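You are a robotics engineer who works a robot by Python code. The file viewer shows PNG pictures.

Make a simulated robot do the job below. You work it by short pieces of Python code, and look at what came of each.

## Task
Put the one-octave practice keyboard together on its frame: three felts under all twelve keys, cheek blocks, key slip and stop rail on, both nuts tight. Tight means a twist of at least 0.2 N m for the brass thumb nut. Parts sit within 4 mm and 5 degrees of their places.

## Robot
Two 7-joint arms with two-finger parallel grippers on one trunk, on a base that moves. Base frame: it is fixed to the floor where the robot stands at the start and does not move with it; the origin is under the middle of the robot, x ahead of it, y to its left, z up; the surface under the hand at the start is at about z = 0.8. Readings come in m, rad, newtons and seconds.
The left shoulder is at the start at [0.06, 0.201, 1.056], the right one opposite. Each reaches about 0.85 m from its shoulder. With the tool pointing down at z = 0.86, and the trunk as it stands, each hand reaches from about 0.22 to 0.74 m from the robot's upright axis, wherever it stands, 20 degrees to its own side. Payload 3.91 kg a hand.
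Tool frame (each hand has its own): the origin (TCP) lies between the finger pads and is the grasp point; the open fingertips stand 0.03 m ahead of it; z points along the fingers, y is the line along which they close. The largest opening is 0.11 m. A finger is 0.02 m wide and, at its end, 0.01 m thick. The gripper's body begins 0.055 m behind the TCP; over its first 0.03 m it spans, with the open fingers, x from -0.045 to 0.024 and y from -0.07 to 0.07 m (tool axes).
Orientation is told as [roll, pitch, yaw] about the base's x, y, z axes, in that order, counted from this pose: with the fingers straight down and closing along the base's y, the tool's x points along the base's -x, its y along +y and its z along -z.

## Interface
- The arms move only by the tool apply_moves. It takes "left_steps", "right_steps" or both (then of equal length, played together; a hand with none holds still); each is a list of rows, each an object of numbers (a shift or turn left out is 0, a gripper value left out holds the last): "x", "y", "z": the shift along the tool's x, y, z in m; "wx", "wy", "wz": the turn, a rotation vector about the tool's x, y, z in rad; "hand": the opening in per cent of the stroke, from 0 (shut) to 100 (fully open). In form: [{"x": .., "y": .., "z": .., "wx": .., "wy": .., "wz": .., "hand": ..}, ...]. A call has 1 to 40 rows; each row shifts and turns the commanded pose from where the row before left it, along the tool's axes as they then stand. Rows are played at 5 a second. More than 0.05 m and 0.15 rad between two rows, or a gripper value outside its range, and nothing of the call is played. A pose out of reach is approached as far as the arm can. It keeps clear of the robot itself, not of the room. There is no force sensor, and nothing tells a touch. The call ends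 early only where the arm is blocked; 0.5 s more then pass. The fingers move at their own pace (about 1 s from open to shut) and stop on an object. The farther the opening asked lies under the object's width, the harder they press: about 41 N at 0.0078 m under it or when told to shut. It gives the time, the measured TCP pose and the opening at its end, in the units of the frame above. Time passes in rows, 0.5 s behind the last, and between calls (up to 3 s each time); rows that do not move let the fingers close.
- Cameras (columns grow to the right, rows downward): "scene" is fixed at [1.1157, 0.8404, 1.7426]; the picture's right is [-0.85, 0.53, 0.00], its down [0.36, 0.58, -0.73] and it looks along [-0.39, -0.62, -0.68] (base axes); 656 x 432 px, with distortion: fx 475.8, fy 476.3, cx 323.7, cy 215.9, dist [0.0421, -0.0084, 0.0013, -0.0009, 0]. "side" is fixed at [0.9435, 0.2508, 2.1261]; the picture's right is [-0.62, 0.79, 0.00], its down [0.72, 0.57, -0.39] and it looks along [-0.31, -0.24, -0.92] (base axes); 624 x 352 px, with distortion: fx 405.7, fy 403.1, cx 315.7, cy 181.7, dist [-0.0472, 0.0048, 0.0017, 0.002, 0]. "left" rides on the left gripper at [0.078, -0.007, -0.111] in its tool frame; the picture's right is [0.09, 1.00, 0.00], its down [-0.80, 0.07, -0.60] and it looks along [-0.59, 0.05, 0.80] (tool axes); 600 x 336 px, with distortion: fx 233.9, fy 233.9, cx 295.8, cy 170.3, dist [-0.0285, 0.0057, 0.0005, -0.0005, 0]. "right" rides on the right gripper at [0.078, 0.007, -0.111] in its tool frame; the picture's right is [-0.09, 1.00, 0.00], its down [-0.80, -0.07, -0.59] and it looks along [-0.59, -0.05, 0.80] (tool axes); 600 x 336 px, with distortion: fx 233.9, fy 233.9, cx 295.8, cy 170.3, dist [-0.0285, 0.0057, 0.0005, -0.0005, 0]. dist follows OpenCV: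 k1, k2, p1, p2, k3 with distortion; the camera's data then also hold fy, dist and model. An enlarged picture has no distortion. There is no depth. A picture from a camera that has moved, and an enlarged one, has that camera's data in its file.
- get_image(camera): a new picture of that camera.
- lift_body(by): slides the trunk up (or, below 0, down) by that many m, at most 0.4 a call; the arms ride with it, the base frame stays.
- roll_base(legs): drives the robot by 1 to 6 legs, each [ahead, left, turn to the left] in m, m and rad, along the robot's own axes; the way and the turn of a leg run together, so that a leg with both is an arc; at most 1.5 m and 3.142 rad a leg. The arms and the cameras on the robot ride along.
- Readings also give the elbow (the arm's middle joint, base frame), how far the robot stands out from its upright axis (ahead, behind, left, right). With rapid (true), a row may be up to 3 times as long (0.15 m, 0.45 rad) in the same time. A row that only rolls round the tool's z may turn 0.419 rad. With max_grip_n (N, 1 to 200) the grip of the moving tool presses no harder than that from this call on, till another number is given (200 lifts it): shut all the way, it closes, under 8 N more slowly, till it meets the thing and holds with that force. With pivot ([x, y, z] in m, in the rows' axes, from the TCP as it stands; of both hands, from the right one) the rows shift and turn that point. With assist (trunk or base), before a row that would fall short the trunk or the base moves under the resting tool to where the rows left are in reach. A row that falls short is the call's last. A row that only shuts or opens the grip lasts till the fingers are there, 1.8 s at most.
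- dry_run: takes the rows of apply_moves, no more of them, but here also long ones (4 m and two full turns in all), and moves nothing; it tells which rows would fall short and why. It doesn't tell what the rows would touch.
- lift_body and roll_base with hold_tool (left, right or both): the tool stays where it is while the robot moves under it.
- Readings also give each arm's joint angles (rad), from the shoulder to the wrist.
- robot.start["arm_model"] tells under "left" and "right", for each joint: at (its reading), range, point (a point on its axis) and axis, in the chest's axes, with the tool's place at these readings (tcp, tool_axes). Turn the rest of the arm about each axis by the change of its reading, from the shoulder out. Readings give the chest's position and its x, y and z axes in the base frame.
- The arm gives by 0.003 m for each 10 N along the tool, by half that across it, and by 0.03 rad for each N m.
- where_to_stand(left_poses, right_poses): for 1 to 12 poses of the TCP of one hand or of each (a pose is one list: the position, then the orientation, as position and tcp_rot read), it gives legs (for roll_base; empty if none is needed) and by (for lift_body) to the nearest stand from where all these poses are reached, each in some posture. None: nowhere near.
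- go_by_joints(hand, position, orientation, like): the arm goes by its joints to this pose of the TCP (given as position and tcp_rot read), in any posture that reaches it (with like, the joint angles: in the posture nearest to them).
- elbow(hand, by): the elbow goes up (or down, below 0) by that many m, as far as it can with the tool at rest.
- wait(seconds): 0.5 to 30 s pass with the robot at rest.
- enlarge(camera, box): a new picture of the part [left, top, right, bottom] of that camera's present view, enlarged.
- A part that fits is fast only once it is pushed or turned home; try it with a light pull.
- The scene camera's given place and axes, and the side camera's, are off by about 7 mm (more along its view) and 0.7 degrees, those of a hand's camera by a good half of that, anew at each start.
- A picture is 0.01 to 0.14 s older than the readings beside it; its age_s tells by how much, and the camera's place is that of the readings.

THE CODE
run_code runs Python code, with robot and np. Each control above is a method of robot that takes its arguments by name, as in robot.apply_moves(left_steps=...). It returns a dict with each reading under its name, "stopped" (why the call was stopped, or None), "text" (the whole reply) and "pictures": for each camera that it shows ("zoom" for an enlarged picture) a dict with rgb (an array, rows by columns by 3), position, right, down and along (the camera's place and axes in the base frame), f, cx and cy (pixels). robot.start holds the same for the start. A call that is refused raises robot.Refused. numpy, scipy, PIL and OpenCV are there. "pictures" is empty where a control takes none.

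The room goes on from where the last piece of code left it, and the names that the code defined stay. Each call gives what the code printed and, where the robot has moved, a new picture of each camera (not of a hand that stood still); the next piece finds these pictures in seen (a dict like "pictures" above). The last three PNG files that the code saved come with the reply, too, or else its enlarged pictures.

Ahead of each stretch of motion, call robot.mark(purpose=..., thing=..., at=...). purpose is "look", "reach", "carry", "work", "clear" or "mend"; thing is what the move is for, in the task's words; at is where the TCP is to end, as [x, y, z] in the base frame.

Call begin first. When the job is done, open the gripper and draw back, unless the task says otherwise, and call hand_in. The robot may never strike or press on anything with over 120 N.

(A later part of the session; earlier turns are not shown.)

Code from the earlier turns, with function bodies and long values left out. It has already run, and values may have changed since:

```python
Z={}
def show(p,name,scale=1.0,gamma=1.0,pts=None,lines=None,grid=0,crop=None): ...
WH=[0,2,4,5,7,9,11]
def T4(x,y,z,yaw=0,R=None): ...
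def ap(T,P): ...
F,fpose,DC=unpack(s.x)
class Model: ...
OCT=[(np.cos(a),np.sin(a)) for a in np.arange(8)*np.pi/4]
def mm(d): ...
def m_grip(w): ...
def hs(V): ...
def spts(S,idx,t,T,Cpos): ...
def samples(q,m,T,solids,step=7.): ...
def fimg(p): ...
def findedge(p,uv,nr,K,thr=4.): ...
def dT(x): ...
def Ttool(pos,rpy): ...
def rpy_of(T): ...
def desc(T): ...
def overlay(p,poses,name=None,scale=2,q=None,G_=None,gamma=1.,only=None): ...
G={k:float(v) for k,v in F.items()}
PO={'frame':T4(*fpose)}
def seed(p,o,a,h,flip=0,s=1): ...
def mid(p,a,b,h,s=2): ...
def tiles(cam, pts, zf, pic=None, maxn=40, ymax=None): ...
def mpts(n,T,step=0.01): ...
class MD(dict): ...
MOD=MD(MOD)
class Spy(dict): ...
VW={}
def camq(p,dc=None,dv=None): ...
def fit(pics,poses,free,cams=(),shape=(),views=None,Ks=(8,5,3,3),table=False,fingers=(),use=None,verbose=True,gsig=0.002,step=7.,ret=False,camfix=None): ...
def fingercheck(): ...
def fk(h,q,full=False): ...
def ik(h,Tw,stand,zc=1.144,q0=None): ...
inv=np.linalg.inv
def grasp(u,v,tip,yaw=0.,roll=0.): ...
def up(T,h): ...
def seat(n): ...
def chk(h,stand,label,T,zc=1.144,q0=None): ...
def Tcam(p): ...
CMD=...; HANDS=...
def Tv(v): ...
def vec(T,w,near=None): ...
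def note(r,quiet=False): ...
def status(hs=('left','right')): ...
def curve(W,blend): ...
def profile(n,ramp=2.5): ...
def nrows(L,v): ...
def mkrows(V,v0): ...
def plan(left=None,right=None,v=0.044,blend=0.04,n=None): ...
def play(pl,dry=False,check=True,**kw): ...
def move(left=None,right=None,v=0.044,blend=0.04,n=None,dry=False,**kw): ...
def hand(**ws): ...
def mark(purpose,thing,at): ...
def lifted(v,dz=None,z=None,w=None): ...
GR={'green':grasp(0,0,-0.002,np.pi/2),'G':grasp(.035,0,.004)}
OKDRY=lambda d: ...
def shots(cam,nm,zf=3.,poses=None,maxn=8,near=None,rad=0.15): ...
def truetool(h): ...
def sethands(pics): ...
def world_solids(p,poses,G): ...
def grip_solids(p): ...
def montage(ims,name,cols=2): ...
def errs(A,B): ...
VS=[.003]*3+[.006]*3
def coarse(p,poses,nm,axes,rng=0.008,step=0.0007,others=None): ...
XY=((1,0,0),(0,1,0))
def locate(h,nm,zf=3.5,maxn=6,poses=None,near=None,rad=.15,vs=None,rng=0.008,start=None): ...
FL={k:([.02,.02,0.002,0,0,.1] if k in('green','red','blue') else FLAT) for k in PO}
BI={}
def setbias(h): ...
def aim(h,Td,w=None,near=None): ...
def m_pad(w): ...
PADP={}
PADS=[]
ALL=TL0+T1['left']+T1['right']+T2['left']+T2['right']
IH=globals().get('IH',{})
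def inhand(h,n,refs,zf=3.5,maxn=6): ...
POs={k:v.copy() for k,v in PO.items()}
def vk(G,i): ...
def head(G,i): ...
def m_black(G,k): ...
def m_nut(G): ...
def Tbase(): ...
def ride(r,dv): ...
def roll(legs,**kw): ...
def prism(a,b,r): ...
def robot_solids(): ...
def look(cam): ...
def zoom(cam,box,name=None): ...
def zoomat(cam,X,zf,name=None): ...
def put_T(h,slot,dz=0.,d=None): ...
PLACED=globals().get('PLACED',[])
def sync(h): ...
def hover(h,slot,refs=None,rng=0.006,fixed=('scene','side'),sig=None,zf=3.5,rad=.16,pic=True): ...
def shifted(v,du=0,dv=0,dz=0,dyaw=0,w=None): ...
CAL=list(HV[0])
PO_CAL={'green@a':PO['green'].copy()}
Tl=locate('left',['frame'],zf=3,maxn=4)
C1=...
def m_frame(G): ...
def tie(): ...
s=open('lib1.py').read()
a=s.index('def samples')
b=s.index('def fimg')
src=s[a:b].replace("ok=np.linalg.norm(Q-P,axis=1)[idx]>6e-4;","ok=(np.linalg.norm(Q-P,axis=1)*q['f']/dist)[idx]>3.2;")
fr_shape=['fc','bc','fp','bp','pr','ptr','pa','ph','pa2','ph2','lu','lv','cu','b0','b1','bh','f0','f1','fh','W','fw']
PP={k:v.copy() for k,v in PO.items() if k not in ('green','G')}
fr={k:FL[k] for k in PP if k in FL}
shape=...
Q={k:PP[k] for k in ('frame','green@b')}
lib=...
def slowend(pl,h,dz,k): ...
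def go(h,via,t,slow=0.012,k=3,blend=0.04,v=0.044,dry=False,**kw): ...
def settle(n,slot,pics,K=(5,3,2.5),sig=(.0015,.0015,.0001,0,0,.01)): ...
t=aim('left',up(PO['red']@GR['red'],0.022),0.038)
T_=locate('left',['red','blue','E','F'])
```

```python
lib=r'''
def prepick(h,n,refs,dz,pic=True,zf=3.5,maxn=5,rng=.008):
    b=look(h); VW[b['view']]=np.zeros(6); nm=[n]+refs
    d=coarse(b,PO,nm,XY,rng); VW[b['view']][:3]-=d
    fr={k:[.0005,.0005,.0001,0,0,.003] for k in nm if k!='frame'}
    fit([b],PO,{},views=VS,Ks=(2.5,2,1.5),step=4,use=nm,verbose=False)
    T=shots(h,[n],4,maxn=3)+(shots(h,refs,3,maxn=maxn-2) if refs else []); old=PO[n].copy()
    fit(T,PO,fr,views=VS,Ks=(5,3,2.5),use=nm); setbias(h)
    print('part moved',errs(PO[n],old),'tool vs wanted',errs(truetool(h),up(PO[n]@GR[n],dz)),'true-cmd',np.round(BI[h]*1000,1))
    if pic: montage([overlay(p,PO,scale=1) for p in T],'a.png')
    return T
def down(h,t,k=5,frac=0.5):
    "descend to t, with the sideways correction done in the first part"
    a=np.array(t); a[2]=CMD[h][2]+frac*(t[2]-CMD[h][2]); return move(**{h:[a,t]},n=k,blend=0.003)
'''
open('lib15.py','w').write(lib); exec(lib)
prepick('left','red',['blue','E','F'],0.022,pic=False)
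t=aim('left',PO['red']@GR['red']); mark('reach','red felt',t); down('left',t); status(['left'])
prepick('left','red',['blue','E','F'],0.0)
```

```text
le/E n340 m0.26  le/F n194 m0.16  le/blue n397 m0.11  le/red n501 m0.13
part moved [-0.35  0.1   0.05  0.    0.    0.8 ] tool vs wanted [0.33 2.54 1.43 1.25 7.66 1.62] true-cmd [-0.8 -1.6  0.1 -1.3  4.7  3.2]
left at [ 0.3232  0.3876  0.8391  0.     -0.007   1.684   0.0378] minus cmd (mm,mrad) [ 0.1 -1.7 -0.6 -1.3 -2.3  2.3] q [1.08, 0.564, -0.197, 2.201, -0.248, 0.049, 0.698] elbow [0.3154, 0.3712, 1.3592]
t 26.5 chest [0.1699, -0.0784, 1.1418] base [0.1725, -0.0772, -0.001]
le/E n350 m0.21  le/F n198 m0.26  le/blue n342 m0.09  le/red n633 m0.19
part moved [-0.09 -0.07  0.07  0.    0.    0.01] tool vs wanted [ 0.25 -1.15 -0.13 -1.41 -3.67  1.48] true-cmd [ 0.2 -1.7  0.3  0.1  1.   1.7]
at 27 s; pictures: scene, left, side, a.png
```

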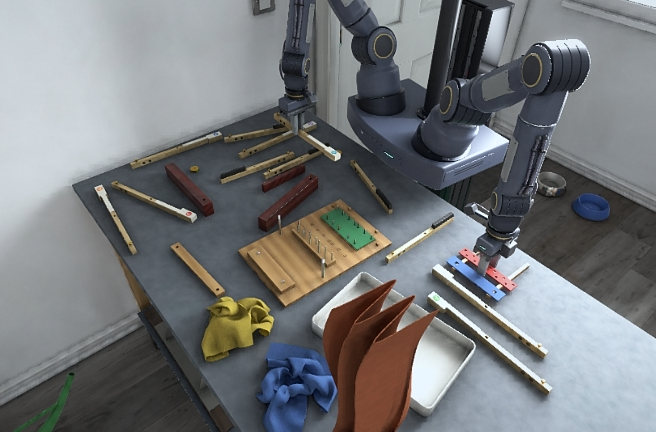

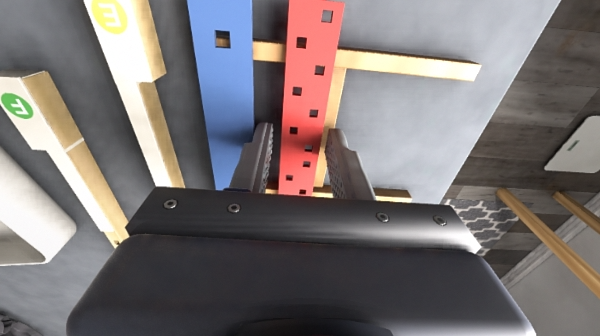

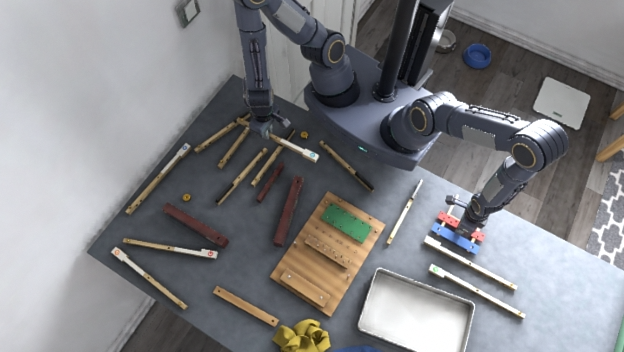

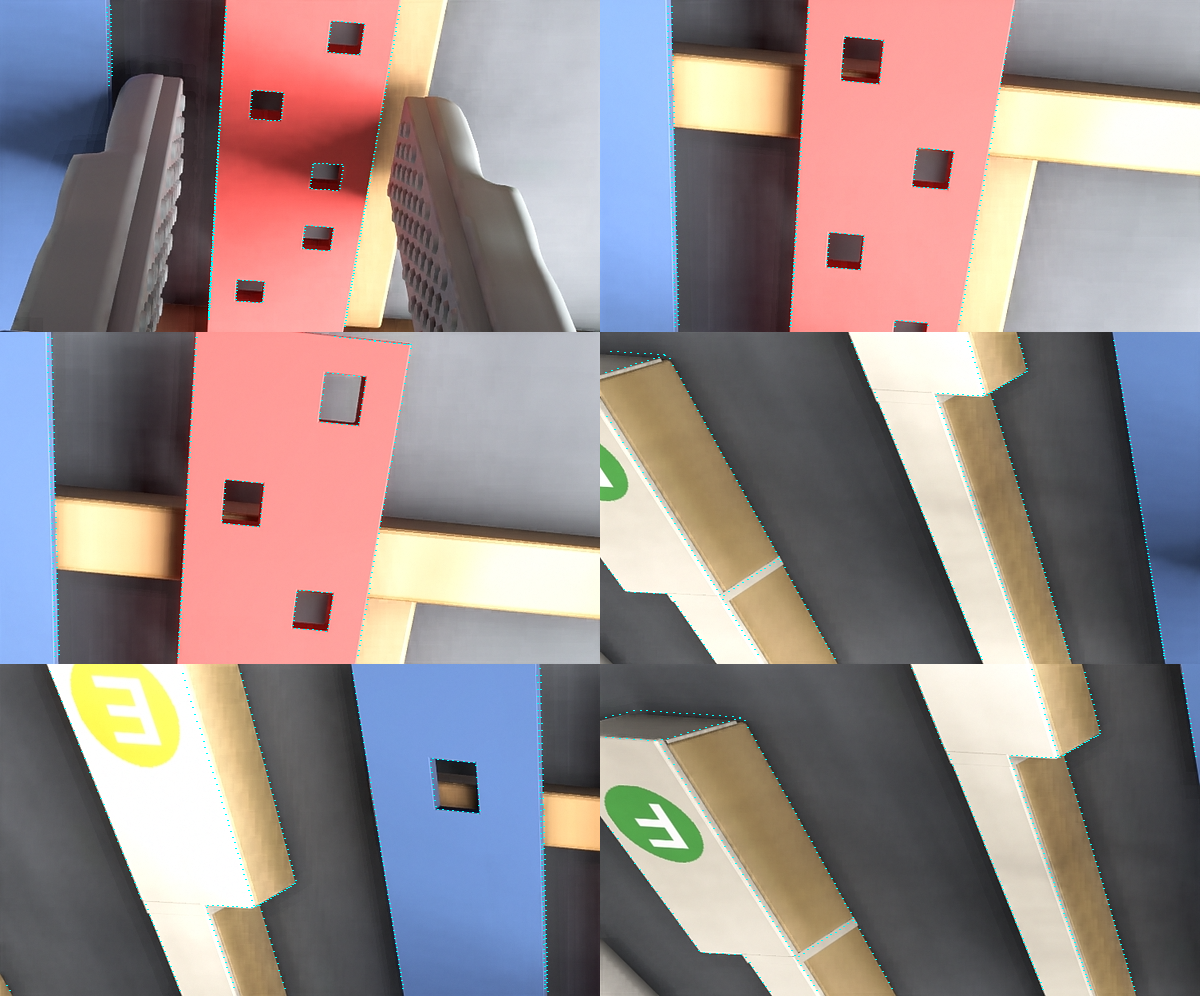

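```python
lib=r'''
def inhand(h,n,refs,pic=False):
    b=look(h); VW[b['view']]=np.zeros(6); nm=refs+[n]
    # the pads centre the part: move its expected pose onto the tool's midline first
    Tt=Tv(CMD[h][:6]+BI[h]); D=inv(Tt)@PO[n]; g=ap(D,ap(GR[n],[0,0,0.03])); PO[n]=Tt@T4(0,-g[1],0)@D
    VW[b['view']][:3]=Tt[:3,3]-b['hands'][h][0][:3,3]
    d=coarse(b,PO,nm,XY,0.003,0.0005); VW[b['view']][:3]-=d
    fr={n:[.001,.001,.0001,.002,.002,.02]}
    fit([b],PO,fr,views=VS,Ks=(2.5,2,1.5),step=4,use=nm,verbose=False)
    T=(shots(h,refs,3.,maxn=3) if refs else [])+shots(h,[n],4.5,maxn=3); o=fit(T,PO,fr,views=VS,Ks=(5,3,2.5),use=nm)
    IH[h]=(n,inv(truetool(h))@PO[n]); setbias(h)
    print(h,n,'grip',HANDS[h][1],'tool vs planned grasp',errs(truetool(h),PO[n]@GR[n]),'true-cmd',np.round(BI[h]*1000,1))
    if pic: montage([overlay(p,PO,scale=1) for p in T],'c.png')
    return T
'''
open('lib16.py','w').write(lib); exec(lib)
hand(left=0.0,max_grip_n=25)
inhand('left','red',['blue','E','F'])
assert 0.025<HANDS['left'][1]<0.029
BI['left']=np.array([1.5,-0.3,1.5,-2,-3,4])*1e-3
t=aim('left',put_T('left','red',0.036)); mark('carry','red felt',t)
go('left',[lifted(CMD['left'],z=0.925),lifted(t,z=0.925)],t); status(['left'])
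HV=hover('left','red')
```

```text
le/E n323 m0.40  le/F n148 m0.45  le/blue n400 m0.40  le/red n490 m0.25
left red grip 0.027 tool vs planned grasp [ 0.11 -0.22 -0.77 -5.59 -1.57  0.85] true-cmd [ 0.  -1.7  1.2  2.3  5.   0.4]
left at [ 0.6711  0.0866  0.8916  0.002  -0.006   1.665   0.027 ] minus cmd (mm,mrad) [ 3.2 -0.3  3.  -5.6 -7.4  3.9] q [-0.201, 0.939, -0.227, 1.644, -0.298, 0.616, 1.976] elbow [0.4935, 0.1385, 1.3507]
t 32.4 chest [0.1724, -0.0788, 1.1448] base [0.1725, -0.0772, -0.001]
from grip   [-0.43  0.69 36.13  1.56 -4.02  0.41]
fixed cams  [-0.66  0.19 36.08 -1.62 -9.59  1.69]
hand cam    [ -0.3    0.65  36.16  -0.06 -13.23  -0.17]
le/frame n719 m0.35  le/green n366 m0.40  le/red n698 m0.36  sc/frame n493 m0.21  sc/green n216 m0.41  sc/red n148 m0.22  si/frame n221 m0.29  si/green n46 m0.35  si/red n53 m0.65
joint       [ -0.37   0.58  36.28   2.31 -15.9   -0.03] sd [0.04 0.03 0.05 1.08 3.76 0.36]
slip in grip [  0.05  -0.04   0.11  -0.55 -11.81  -0.4 ]
true-cmd [ 0.9  0.2  1.7 -6.1 -5.9  4.4] tool in part [ 0.0005 -0.0001  0.0292  3.1242  0.0021 -1.5713]
at 32 s; pictures: scene, left, side, a.png, b.png
```

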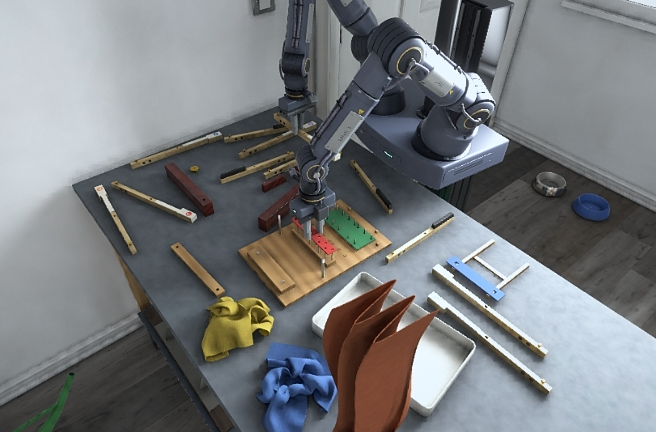

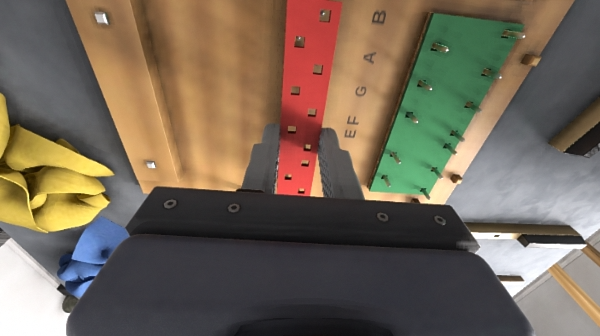

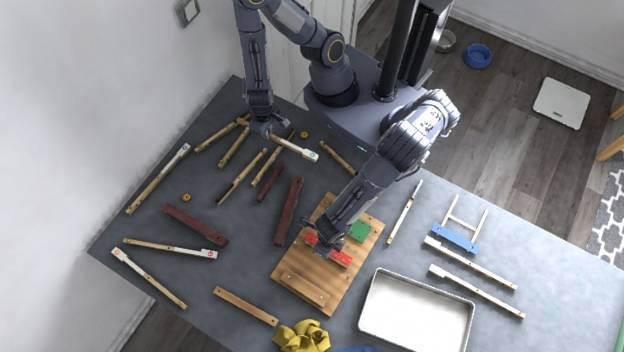

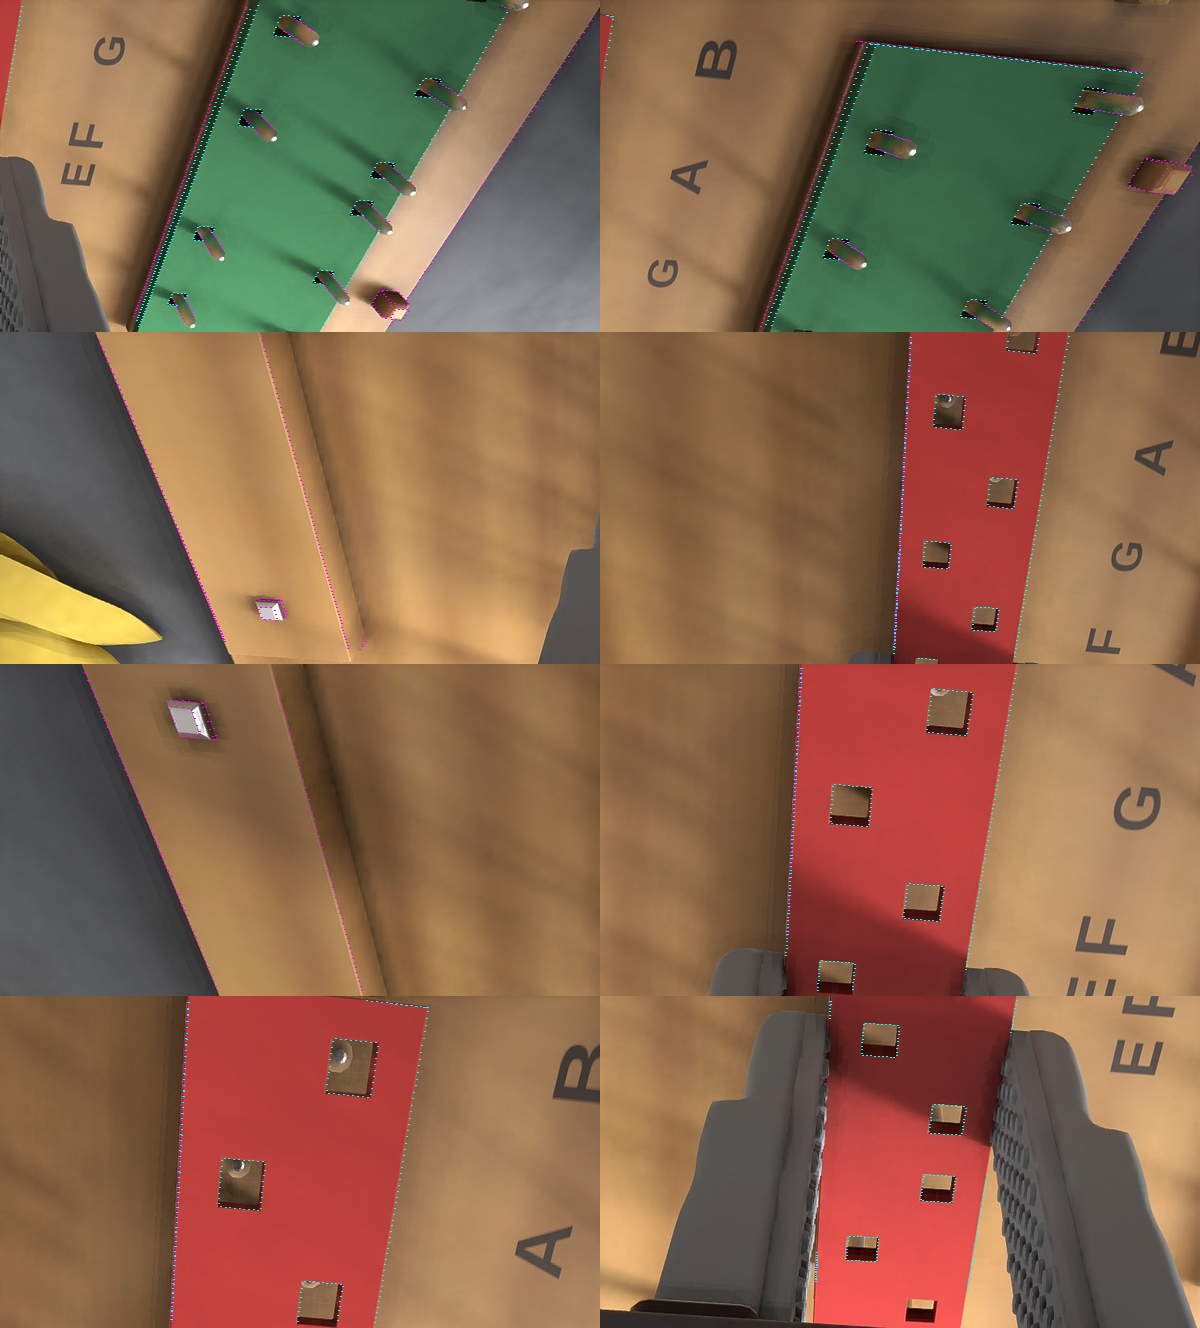

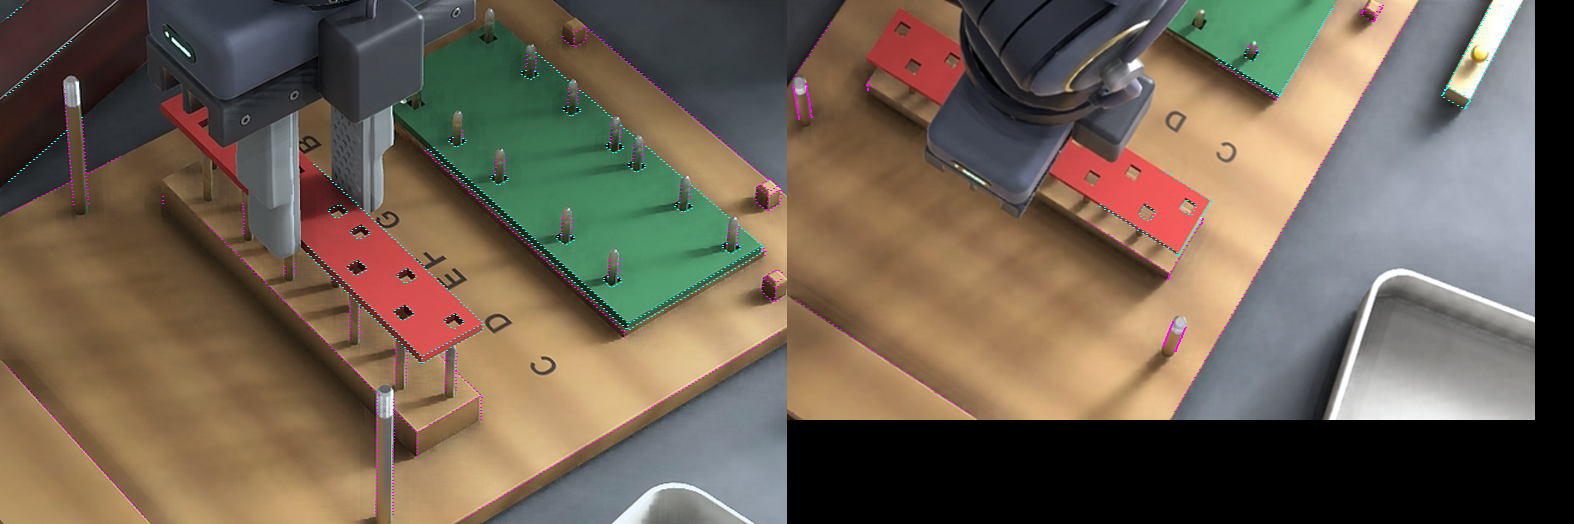

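```python
t=shifted(CMD['left'],du=0.0,dv=-0.0003,dz=-0.0145); mark('carry','red felt',t)
move(left=[t],n=5); HV=hover('left','red',pic=False,sig=[.0005,.0005,.0005,.005,.004,.004])
e=errs(PO['red'],PO['frame']@seat('red')); assert e[2]<24.5
t=shifted(CMD['left'],du=-e[0]*0.7e-3,dv=-e[1]*0.7e-3,dz=-(e[2]-1.5)*1e-3); mark('carry','red felt',t)
move(left=[t],n=5); HV=hover('left','red',sig=[.0005,.0005,.0005,.005,.004,.004])
```

```text
from grip   [ -0.56   0.89  21.89   0.69 -14.51   0.13]
fixed cams  [ -0.39   0.9   22.66  -1.2  -14.69   1.21]
hand cam    [ -0.51   0.86  21.85  -0.95 -12.85   0.12]
le/frame n724 m0.41  le/green n366 m0.45  le/red n677 m0.36  sc/frame n431 m0.24  sc/green n191 m0.34  sc/red n145 m0.31  si/frame n218 m0.22  si/green n44 m0.36  si/red n52 m0.28
joint       [ -0.53   0.85  22.01   2.8  -12.33   0.37] sd [0.02 0.02 0.05 1.11 2.97 0.34]
slip in grip [-0.02 -0.01  0.07  1.22  1.97  0.17]
true-cmd [ 0.8  0.8  1.8 -4.5 -5.1  4.6] tool in part [ 0.0005 -0.      0.0291  3.1262  0.0009 -1.5714]
from grip   [  0.67   0.86   1.49   1.93 -14.92  -0.53]
fixed cams  [  0.72   0.91   1.76  -0.61 -15.47  -0.42]
hand cam    [  0.77   0.75   1.59  -5.88 -17.87   0.39]
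le/frame n1334 m0.38  le/green n354 m0.51  le/red n785 m0.50  sc/frame n492 m0.29  sc/green n177 m0.29  sc/red n120 m0.18  si/frame n227 m0.32  si/green n38 m0.38  si/red n52 m0.41
joint       [  0.78   0.74   1.69  -4.96 -20.43   0.72] sd [0.02 0.02 0.05 1.17 3.02 0.33]
slip in grip [ 0.08 -0.12  0.18 -7.32 -5.71  1.2 ]
true-cmd [ 1.5  1.5  1.8 -6.9 -4.7  3.8] tool in part [ 0.0006 -0.0001  0.0289  3.1205  0.0082 -1.5727]
at 35 s; pictures: scene, left, side, a.png, b.png
```

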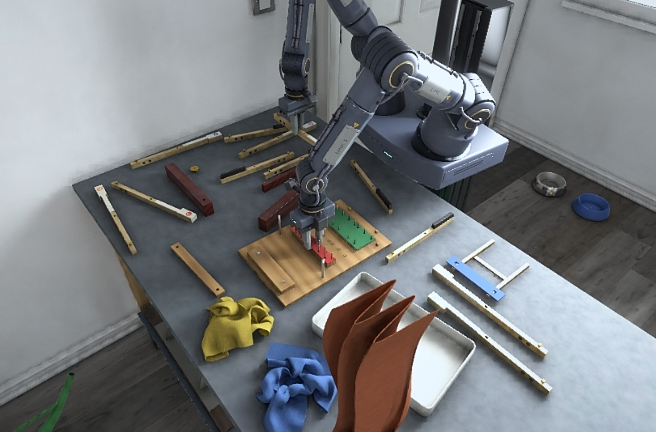

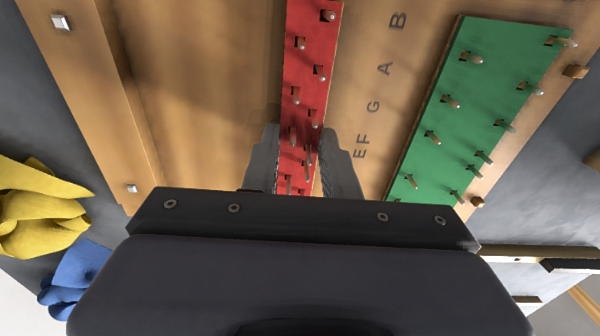

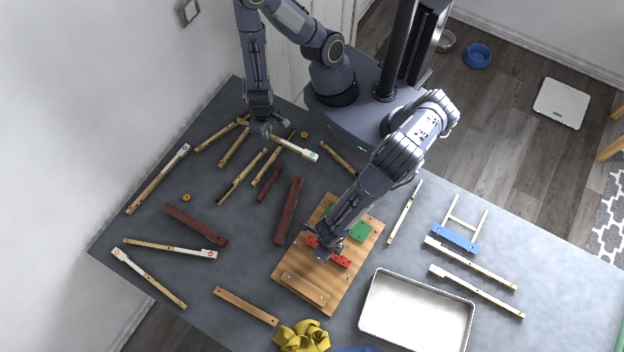

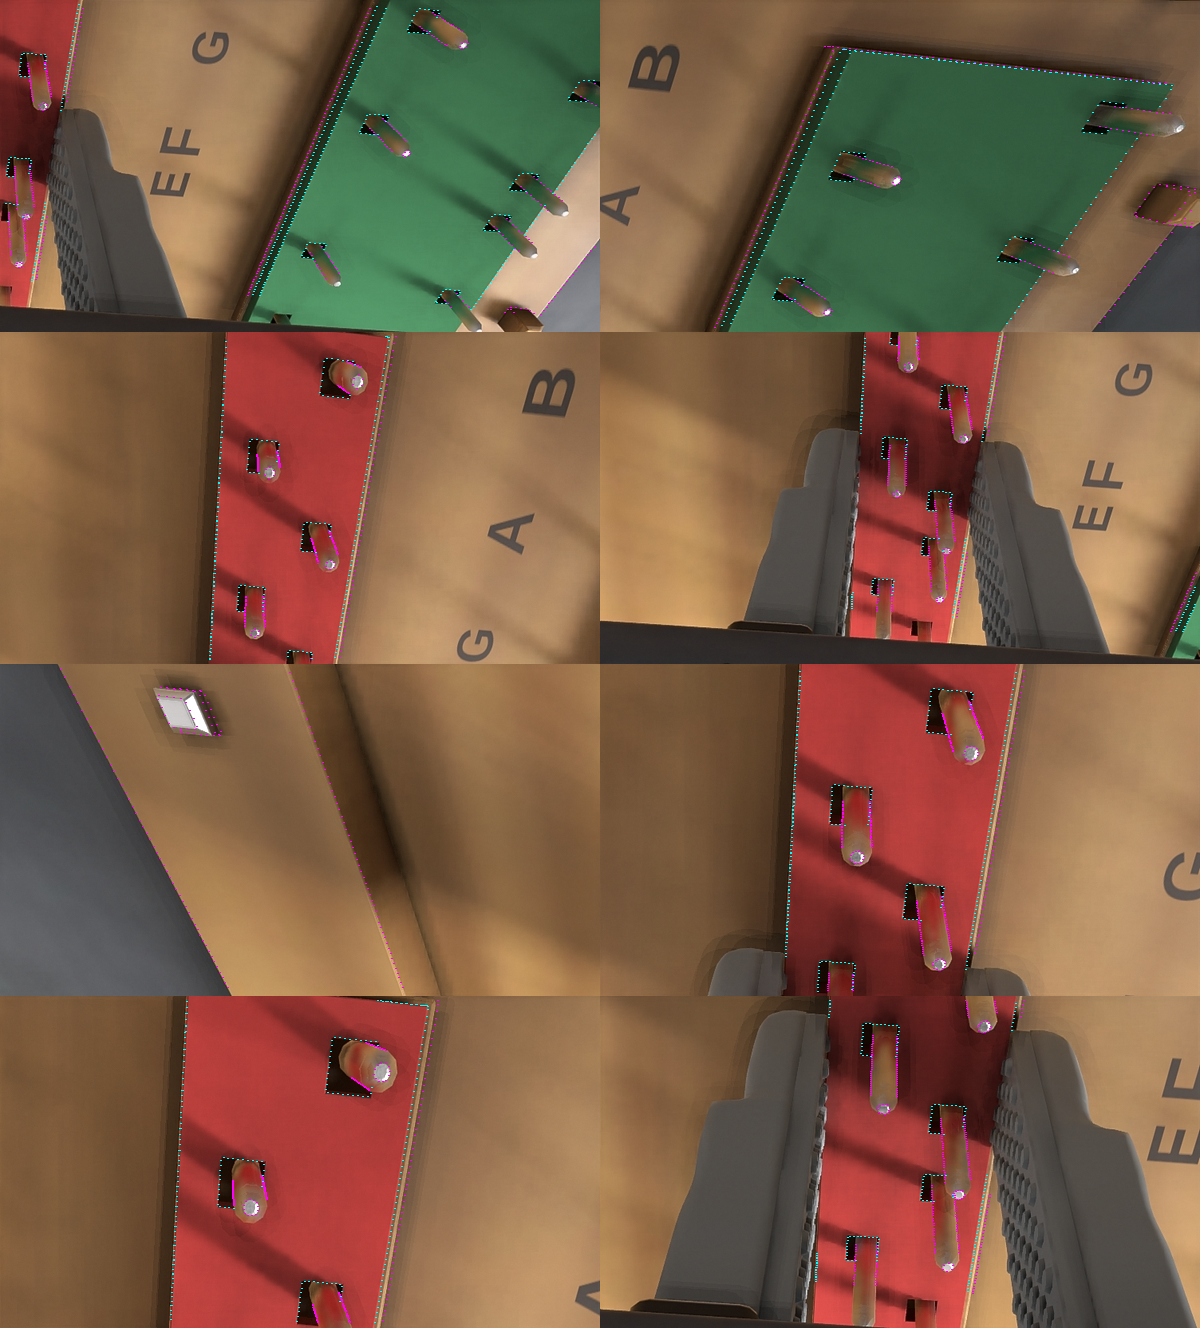

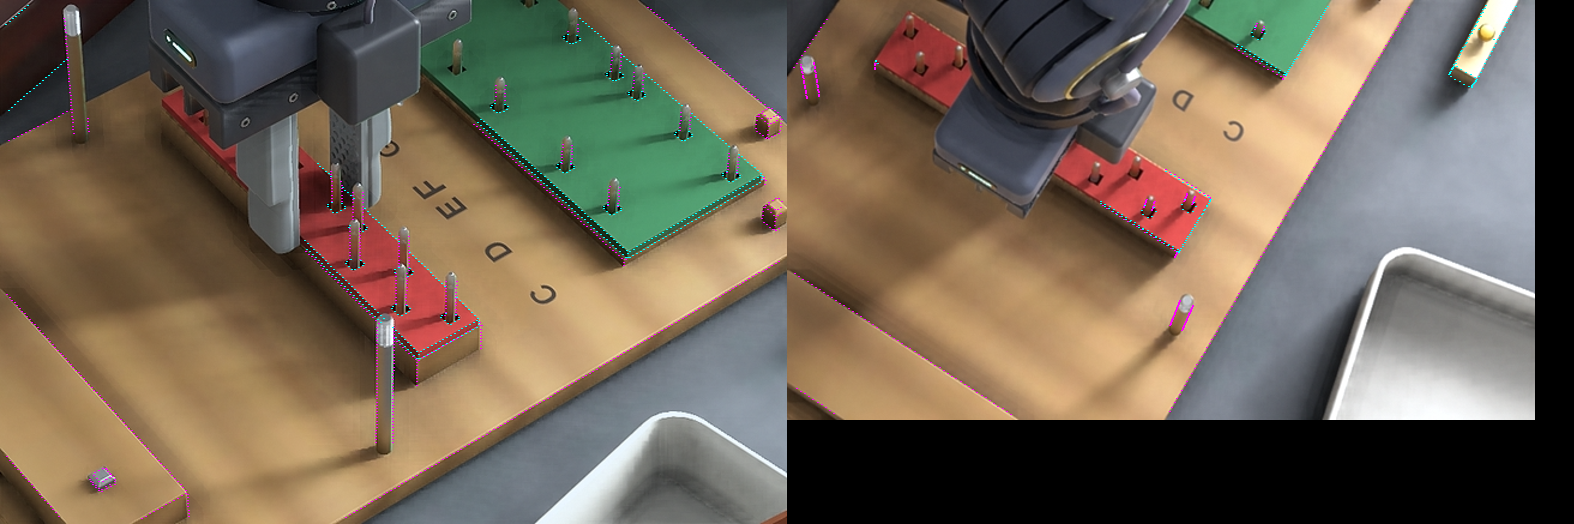

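```python
mark('clear','red felt',CMD['left']); hand(left=0.042)
IH.pop('left'); PO['red']=PO['frame']@seat('red')@T4(.0007,.0007,0); PLACED.append('red')
Tl=locate('left',['frame','green'],zf=3,maxn=4); Tr_=shots('left',['red'],4.5,maxn=2); settle('red','red',Tr_)
CB=[zoomat('left',ap(PO['frame'],[G['ku'],s*G['kv'],0.027]),6) for s in (1,-1)]
G['ka2']=0.0029; G['kp2']=0.003
fit(CB+[Z['s_f3']],{'frame':PO['frame']},{},shape=['ka','ka2','kp','kp2','ku','kv'],Ks=(5,3,2),gsig=.0007); print({k:G[k] for k in ['ka','ka2','kp','kp2','ku','kv']})
montage([overlay(p,PO,scale=1.5) for p in CB],'b.png')
BI['left']=np.array([0,-1.7,0.3,0,2,2])*1e-3
t=aim('left',up(PO['blue']@GR['blue'],0.02),0.044)
mark('reach','blue felt',t)
go('left',[lifted(CMD['left'],z=0.93),lifted(t,z=0.92)],t); status(['left'])
T_=prepick('left','blue',['E','F'],0.02)
```

```text
le/frame n886 m0.54  le/green n465 m0.62
left view [ 0.79 -1.27 -0.48  0.78 -0.02 -0.65] sd [0.02 0.03 0.08 0.55 0.44 0.19] true-cmd [ 1.62  2.35  0.68 -2.62 -0.78  4.49]
red lies at [0.58 0.84 0.06 0.   0.   0.64]
le/frame n84 m0.91  sc/frame n602 m0.20
{'ka': np.float64(0.0035073224816044198), 'ka2': np.float64(0.0027674055818835697), 'kp': np.float64(0.001750946654330727), 'kp2': np.float64(0.0027049418124731064), 'ku': np.float64(0.32243195365448946), 'kv': np.float64(0.05980114071859045)}
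left at [ 0.3707  0.3938  0.8622 -0.002  -0.005   1.688   0.0441] minus cmd (mm,mrad) [-0.1 -1.1  2.2 -2.  -3.   4.7] q [0.923, 0.518, -0.218, 2.138, -0.284, 0.182, 0.86] elbow [0.3289, 0.3507, 1.3732]
t 39.6 chest [0.1714, -0.0785, 1.1456] base [0.1725, -0.0772, -0.001]
le/E n407 m0.33  le/F n311 m0.23  le/blue n318 m0.12
part moved [ 0.12 -0.18  0.07  0.    0.   -1.18] tool vs wanted [-1.63  0.15 -2.37  1.07 -2.62 -1.01] true-cmd [-0.2 -0.3  2.7 -1.1 -0.6  1.8]
at 40 s; pictures: scene, left, side, b.png, a.png
```

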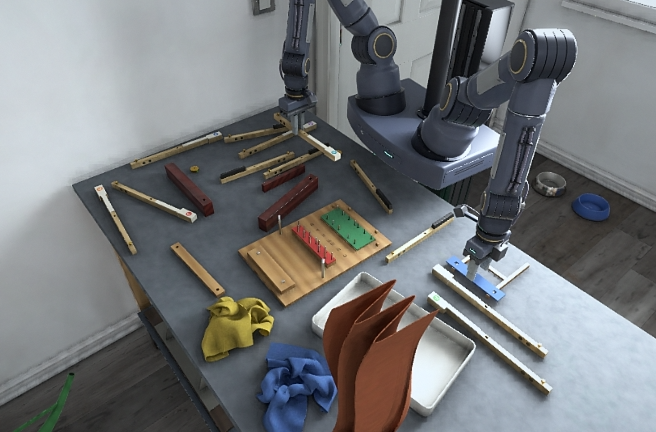

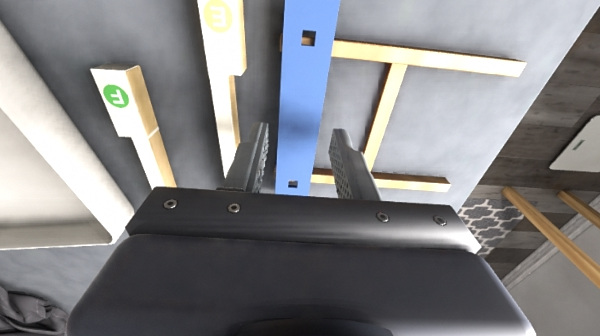

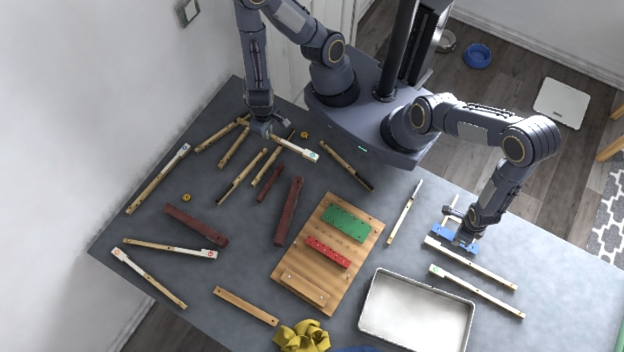

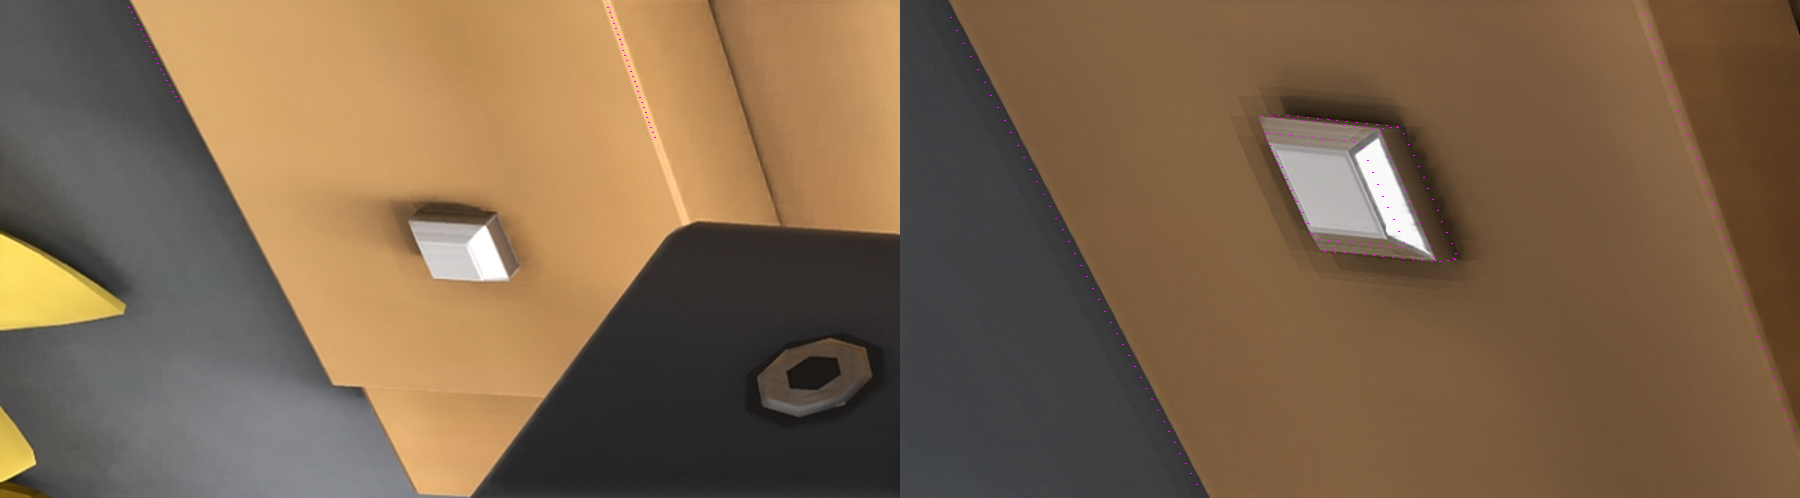

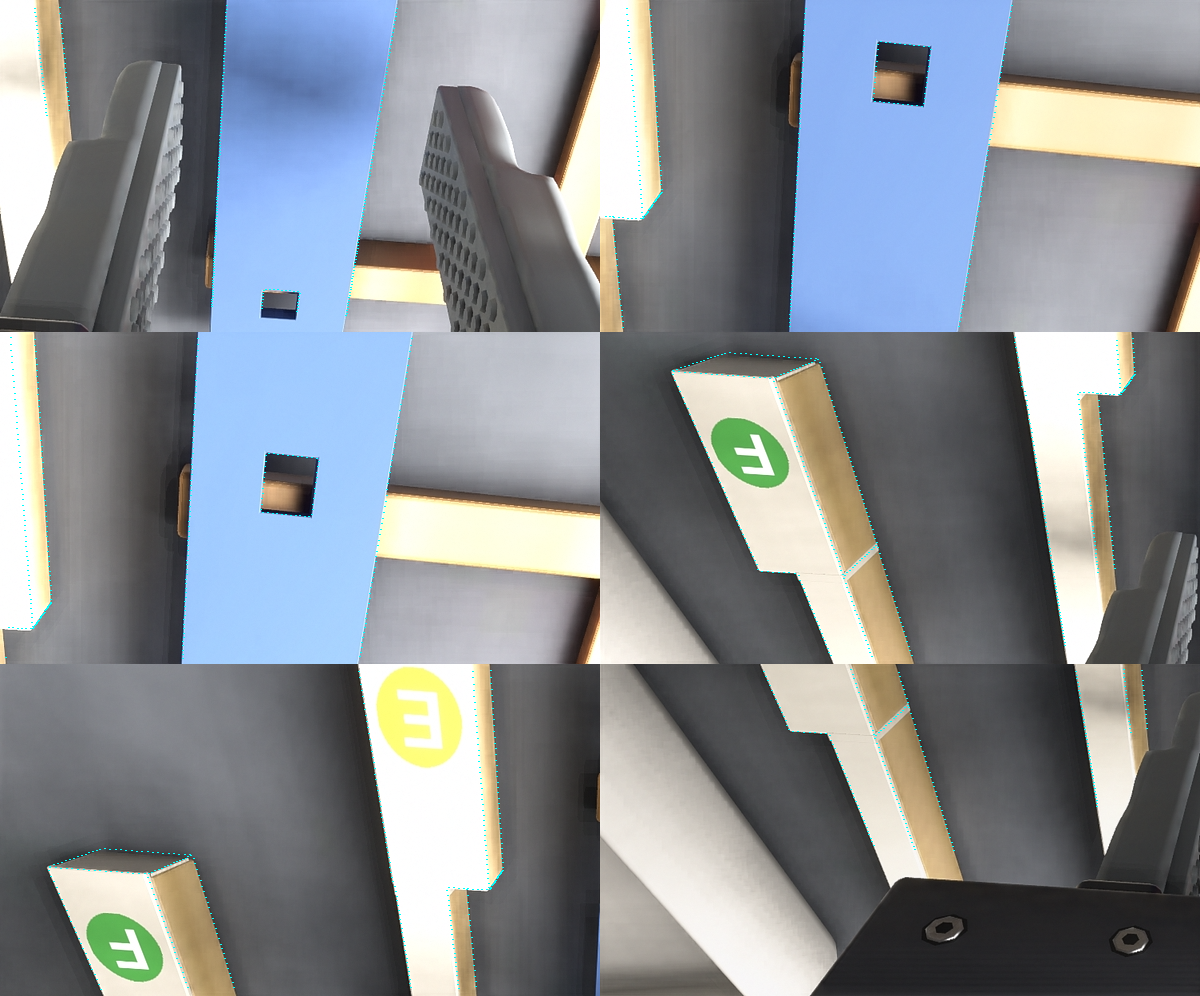

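```python
G.update(mm(dict(ka2=2.35,kp=1.6,kp2=3.0)))
GR['blue']=grasp(0,0,-0.0007,np.pi/2)
t=aim('left',PO['blue']@GR['blue']); mark('reach','blue felt',t); down('left',t); status(['left'])
prepick('left','blue',['E','F'],0.0,pic=False)
e=errs(truetool('left'),PO['blue']@GR['blue']); assert -1.6<e[2]<2 and abs(e[1])<3,e
hand(left=0.0,max_grip_n=25)
inhand('left','blue',['E','F'])
assert 0.029<HANDS['left'][1]<0.033
BI['left']=np.array([1.2,0.8,2,-5,-5,4])*1e-3
t=aim('left',put_T('left','blue',0.011)); mark('carry','blue felt',t)
go('left',[lifted(CMD['left'],z=0.935),lifted(t,z=0.935)],t); status(['left'])
HV=hover('left','blue',sig=[.0005,.0005,.0007,.005,.004,.004])
```

```text
left at [ 0.372   0.3924  0.8393 -0.002  -0.005   1.688   0.0441] minus cmd (mm,mrad) [ 0.9 -0.9  1.3 -3.1 -5.6  5.7] q [0.927, 0.597, -0.225, 2.121, -0.279, 0.12, 0.864] elbow [0.3415, 0.3604, 1.3529]
t 41.1 chest [0.1714, -0.0784, 1.1456] base [0.1725, -0.0772, -0.001]
le/E n404 m0.25  le/F n273 m0.25  le/blue n422 m0.28
part moved [-0.11 -0.03  0.01  0.    0.   -0.25] tool vs wanted [ 0.05  0.04  0.47  2.13 -1.31 -1.55] true-cmd [-0.3 -0.4  2.3 -3.2 -1.9  3.1]
le/E n384 m0.30  le/F n307 m0.21  le/blue n230 m0.09
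left blue grip 0.0308 tool vs planned grasp [ 0.12 -0.04  0.14  0.84 -0.25  1.03] true-cmd [ 0.1 -0.1  2.7 -1.9 -0.5  3. ]
left at [0.8058 0.1009 0.8645 0.005  0.002  1.661  0.0308] minus cmd (mm,mrad) [ 1.8  2.2  1.6  0.8 -2.7  0.1] q [-0.044, 1.257, -0.122, 0.939, -0.281, 0.972, 1.831] elbow [0.5508, 0.1464, 1.2487]
t 46.5 chest [0.1723, -0.0789, 1.1446] base [0.1725, -0.0772, -0.001]
from grip   [-0.46  2.4   9.64 -0.07  5.44 -3.41]
fixed cams  [-0.45  2.45 10.11  0.22  5.52 -4.09]
hand cam    [-0.49  2.32  9.83 -3.71  4.56 -3.75]
le/blue n590 m0.17  le/frame n909 m0.44  le/green n70 m0.51  le/red n286 m0.35  sc/blue n105 m0.09  sc/frame n313 m0.43  sc/red n135 m0.42  si/blue n40 m0.29  si/frame n128 m0.29
joint       [-0.47  2.34 10.03 -1.32  3.33 -3.83] sd [0.03 0.05 0.09 1.35 3.58 0.4 ]
slip in grip [-0.   -0.02  0.13 -2.15 -0.36 -0.11]
true-cmd [ 0.6  3.1  0.9 -1.3 -5.8  0.3] tool in part [ 0.     -0.0002  0.029  -3.1411  0.0024 -1.5717]
at 47 s; pictures: scene, left, side, a.png, b.png
```

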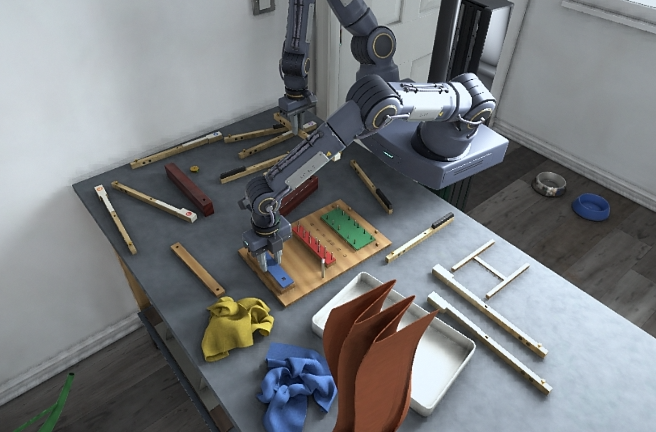

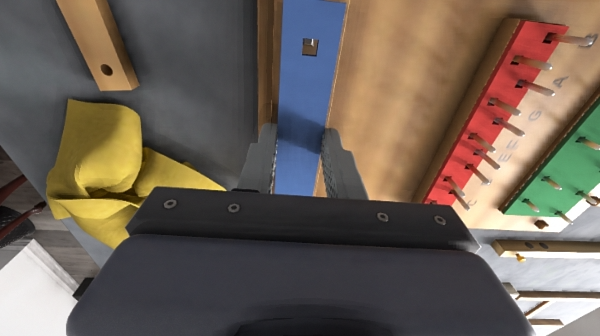

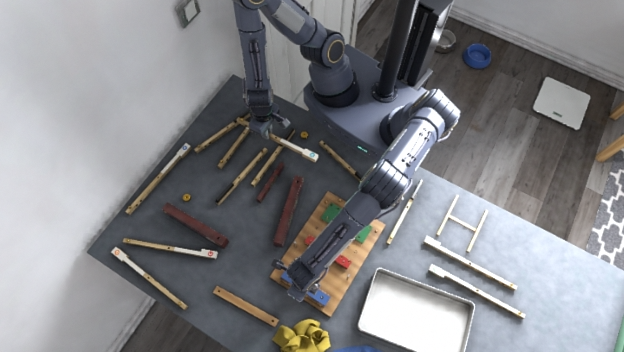

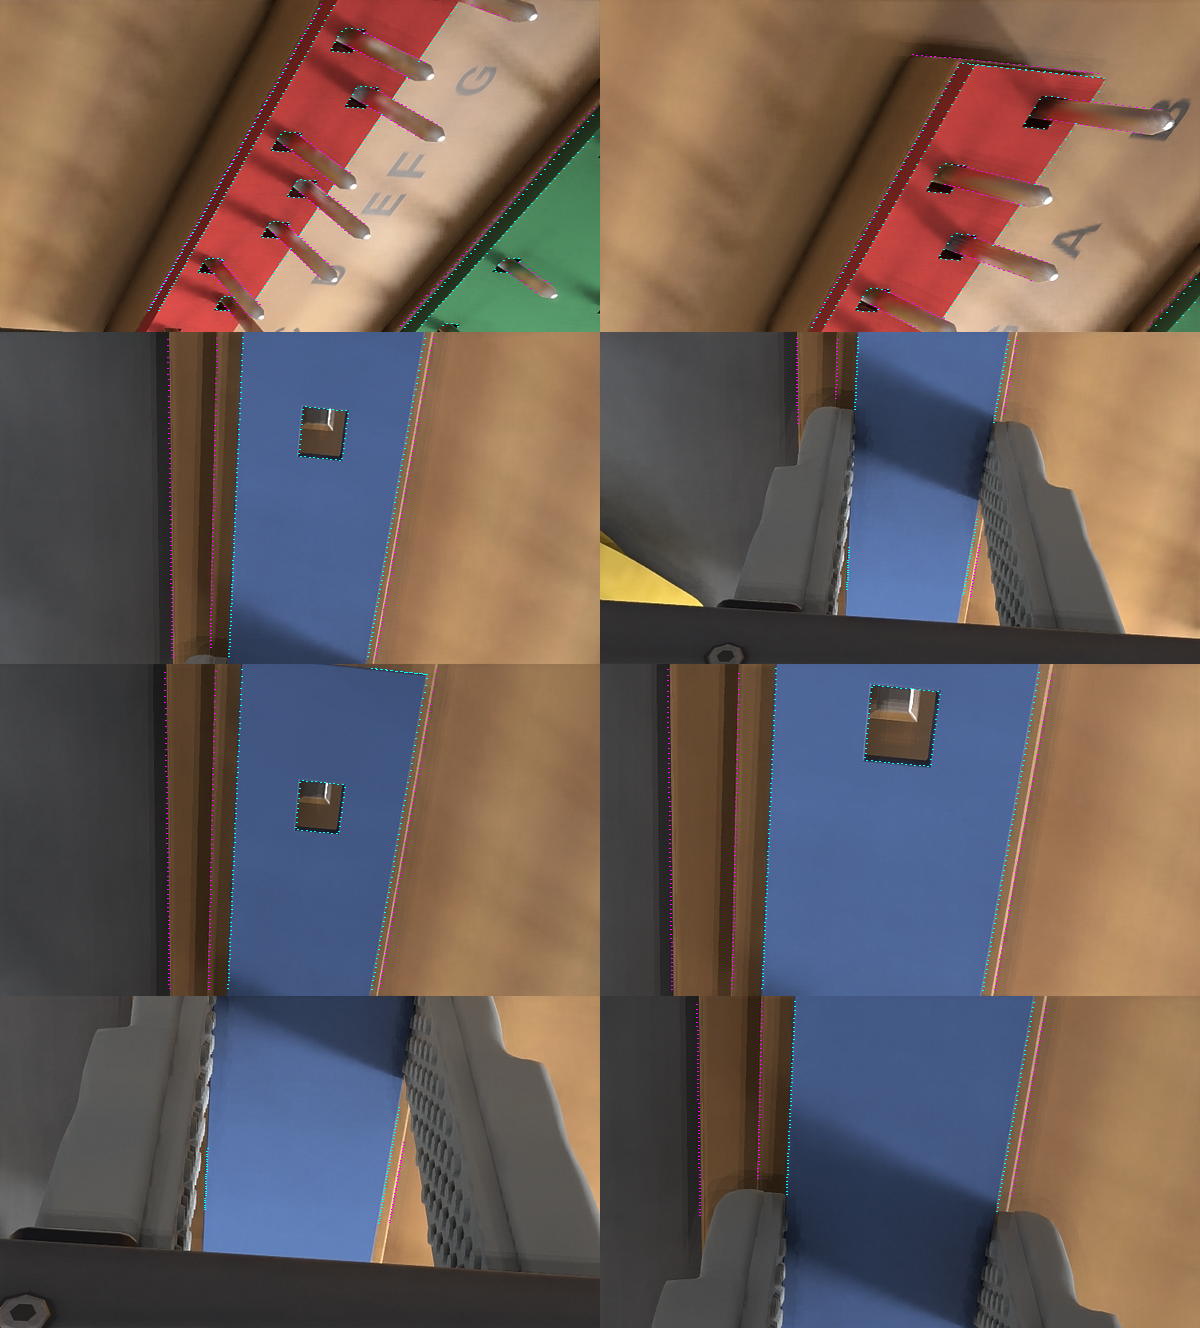

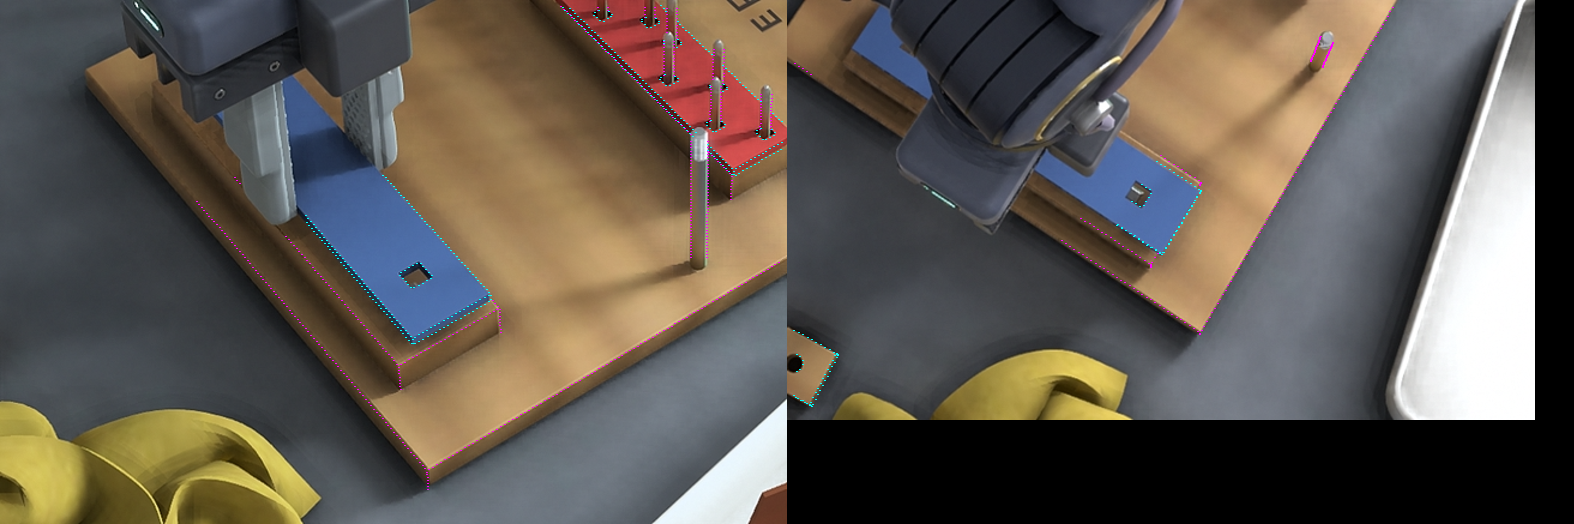

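```python
t=shifted(CMD['left'],du=0.0002,dv=-0.0023,dz=-0.0053,dyaw=0.003); mark('carry','blue felt',t)
down('left',t,k=4); HV=hover('left','blue',pic=False,sig=[.0005,.0005,.0005,.005,.004,.004])
show(zoomat('left',ap(PO['blue'],[0,-G['kv'],0]),6),'a.png',1.5)
```

```text
from grip   [ 0.49 -0.35  5.54 -2.77  3.92 -2.36]
fixed cams  [ 0.6  -0.16  6.11 -0.24  3.68 -3.51]
hand cam    [ 0.42 -0.33  5.51 -4.83  3.16 -2.45]
le/blue n564 m0.12  le/frame n875 m0.41  le/green n72 m0.39  le/red n286 m0.30  sc/blue n106 m0.08  sc/frame n331 m0.44  sc/red n136 m0.45  si/blue n45 m0.46  si/frame n137 m0.30
joint       [ 0.46 -0.34  5.78 -0.57  2.11 -3.09] sd [0.03 0.03 0.09 1.35 3.58 0.38]
slip in grip [ 0.04  0.05  0.2   1.33 -1.11 -0.33]
true-cmd [ 1.3  2.8  1.7 -1.4 -5.2 -1.7] tool in part [ 0.     -0.0002  0.0288  3.141   0.0011 -1.5714]
at 47 s; pictures: scene, left, side, a.png
```

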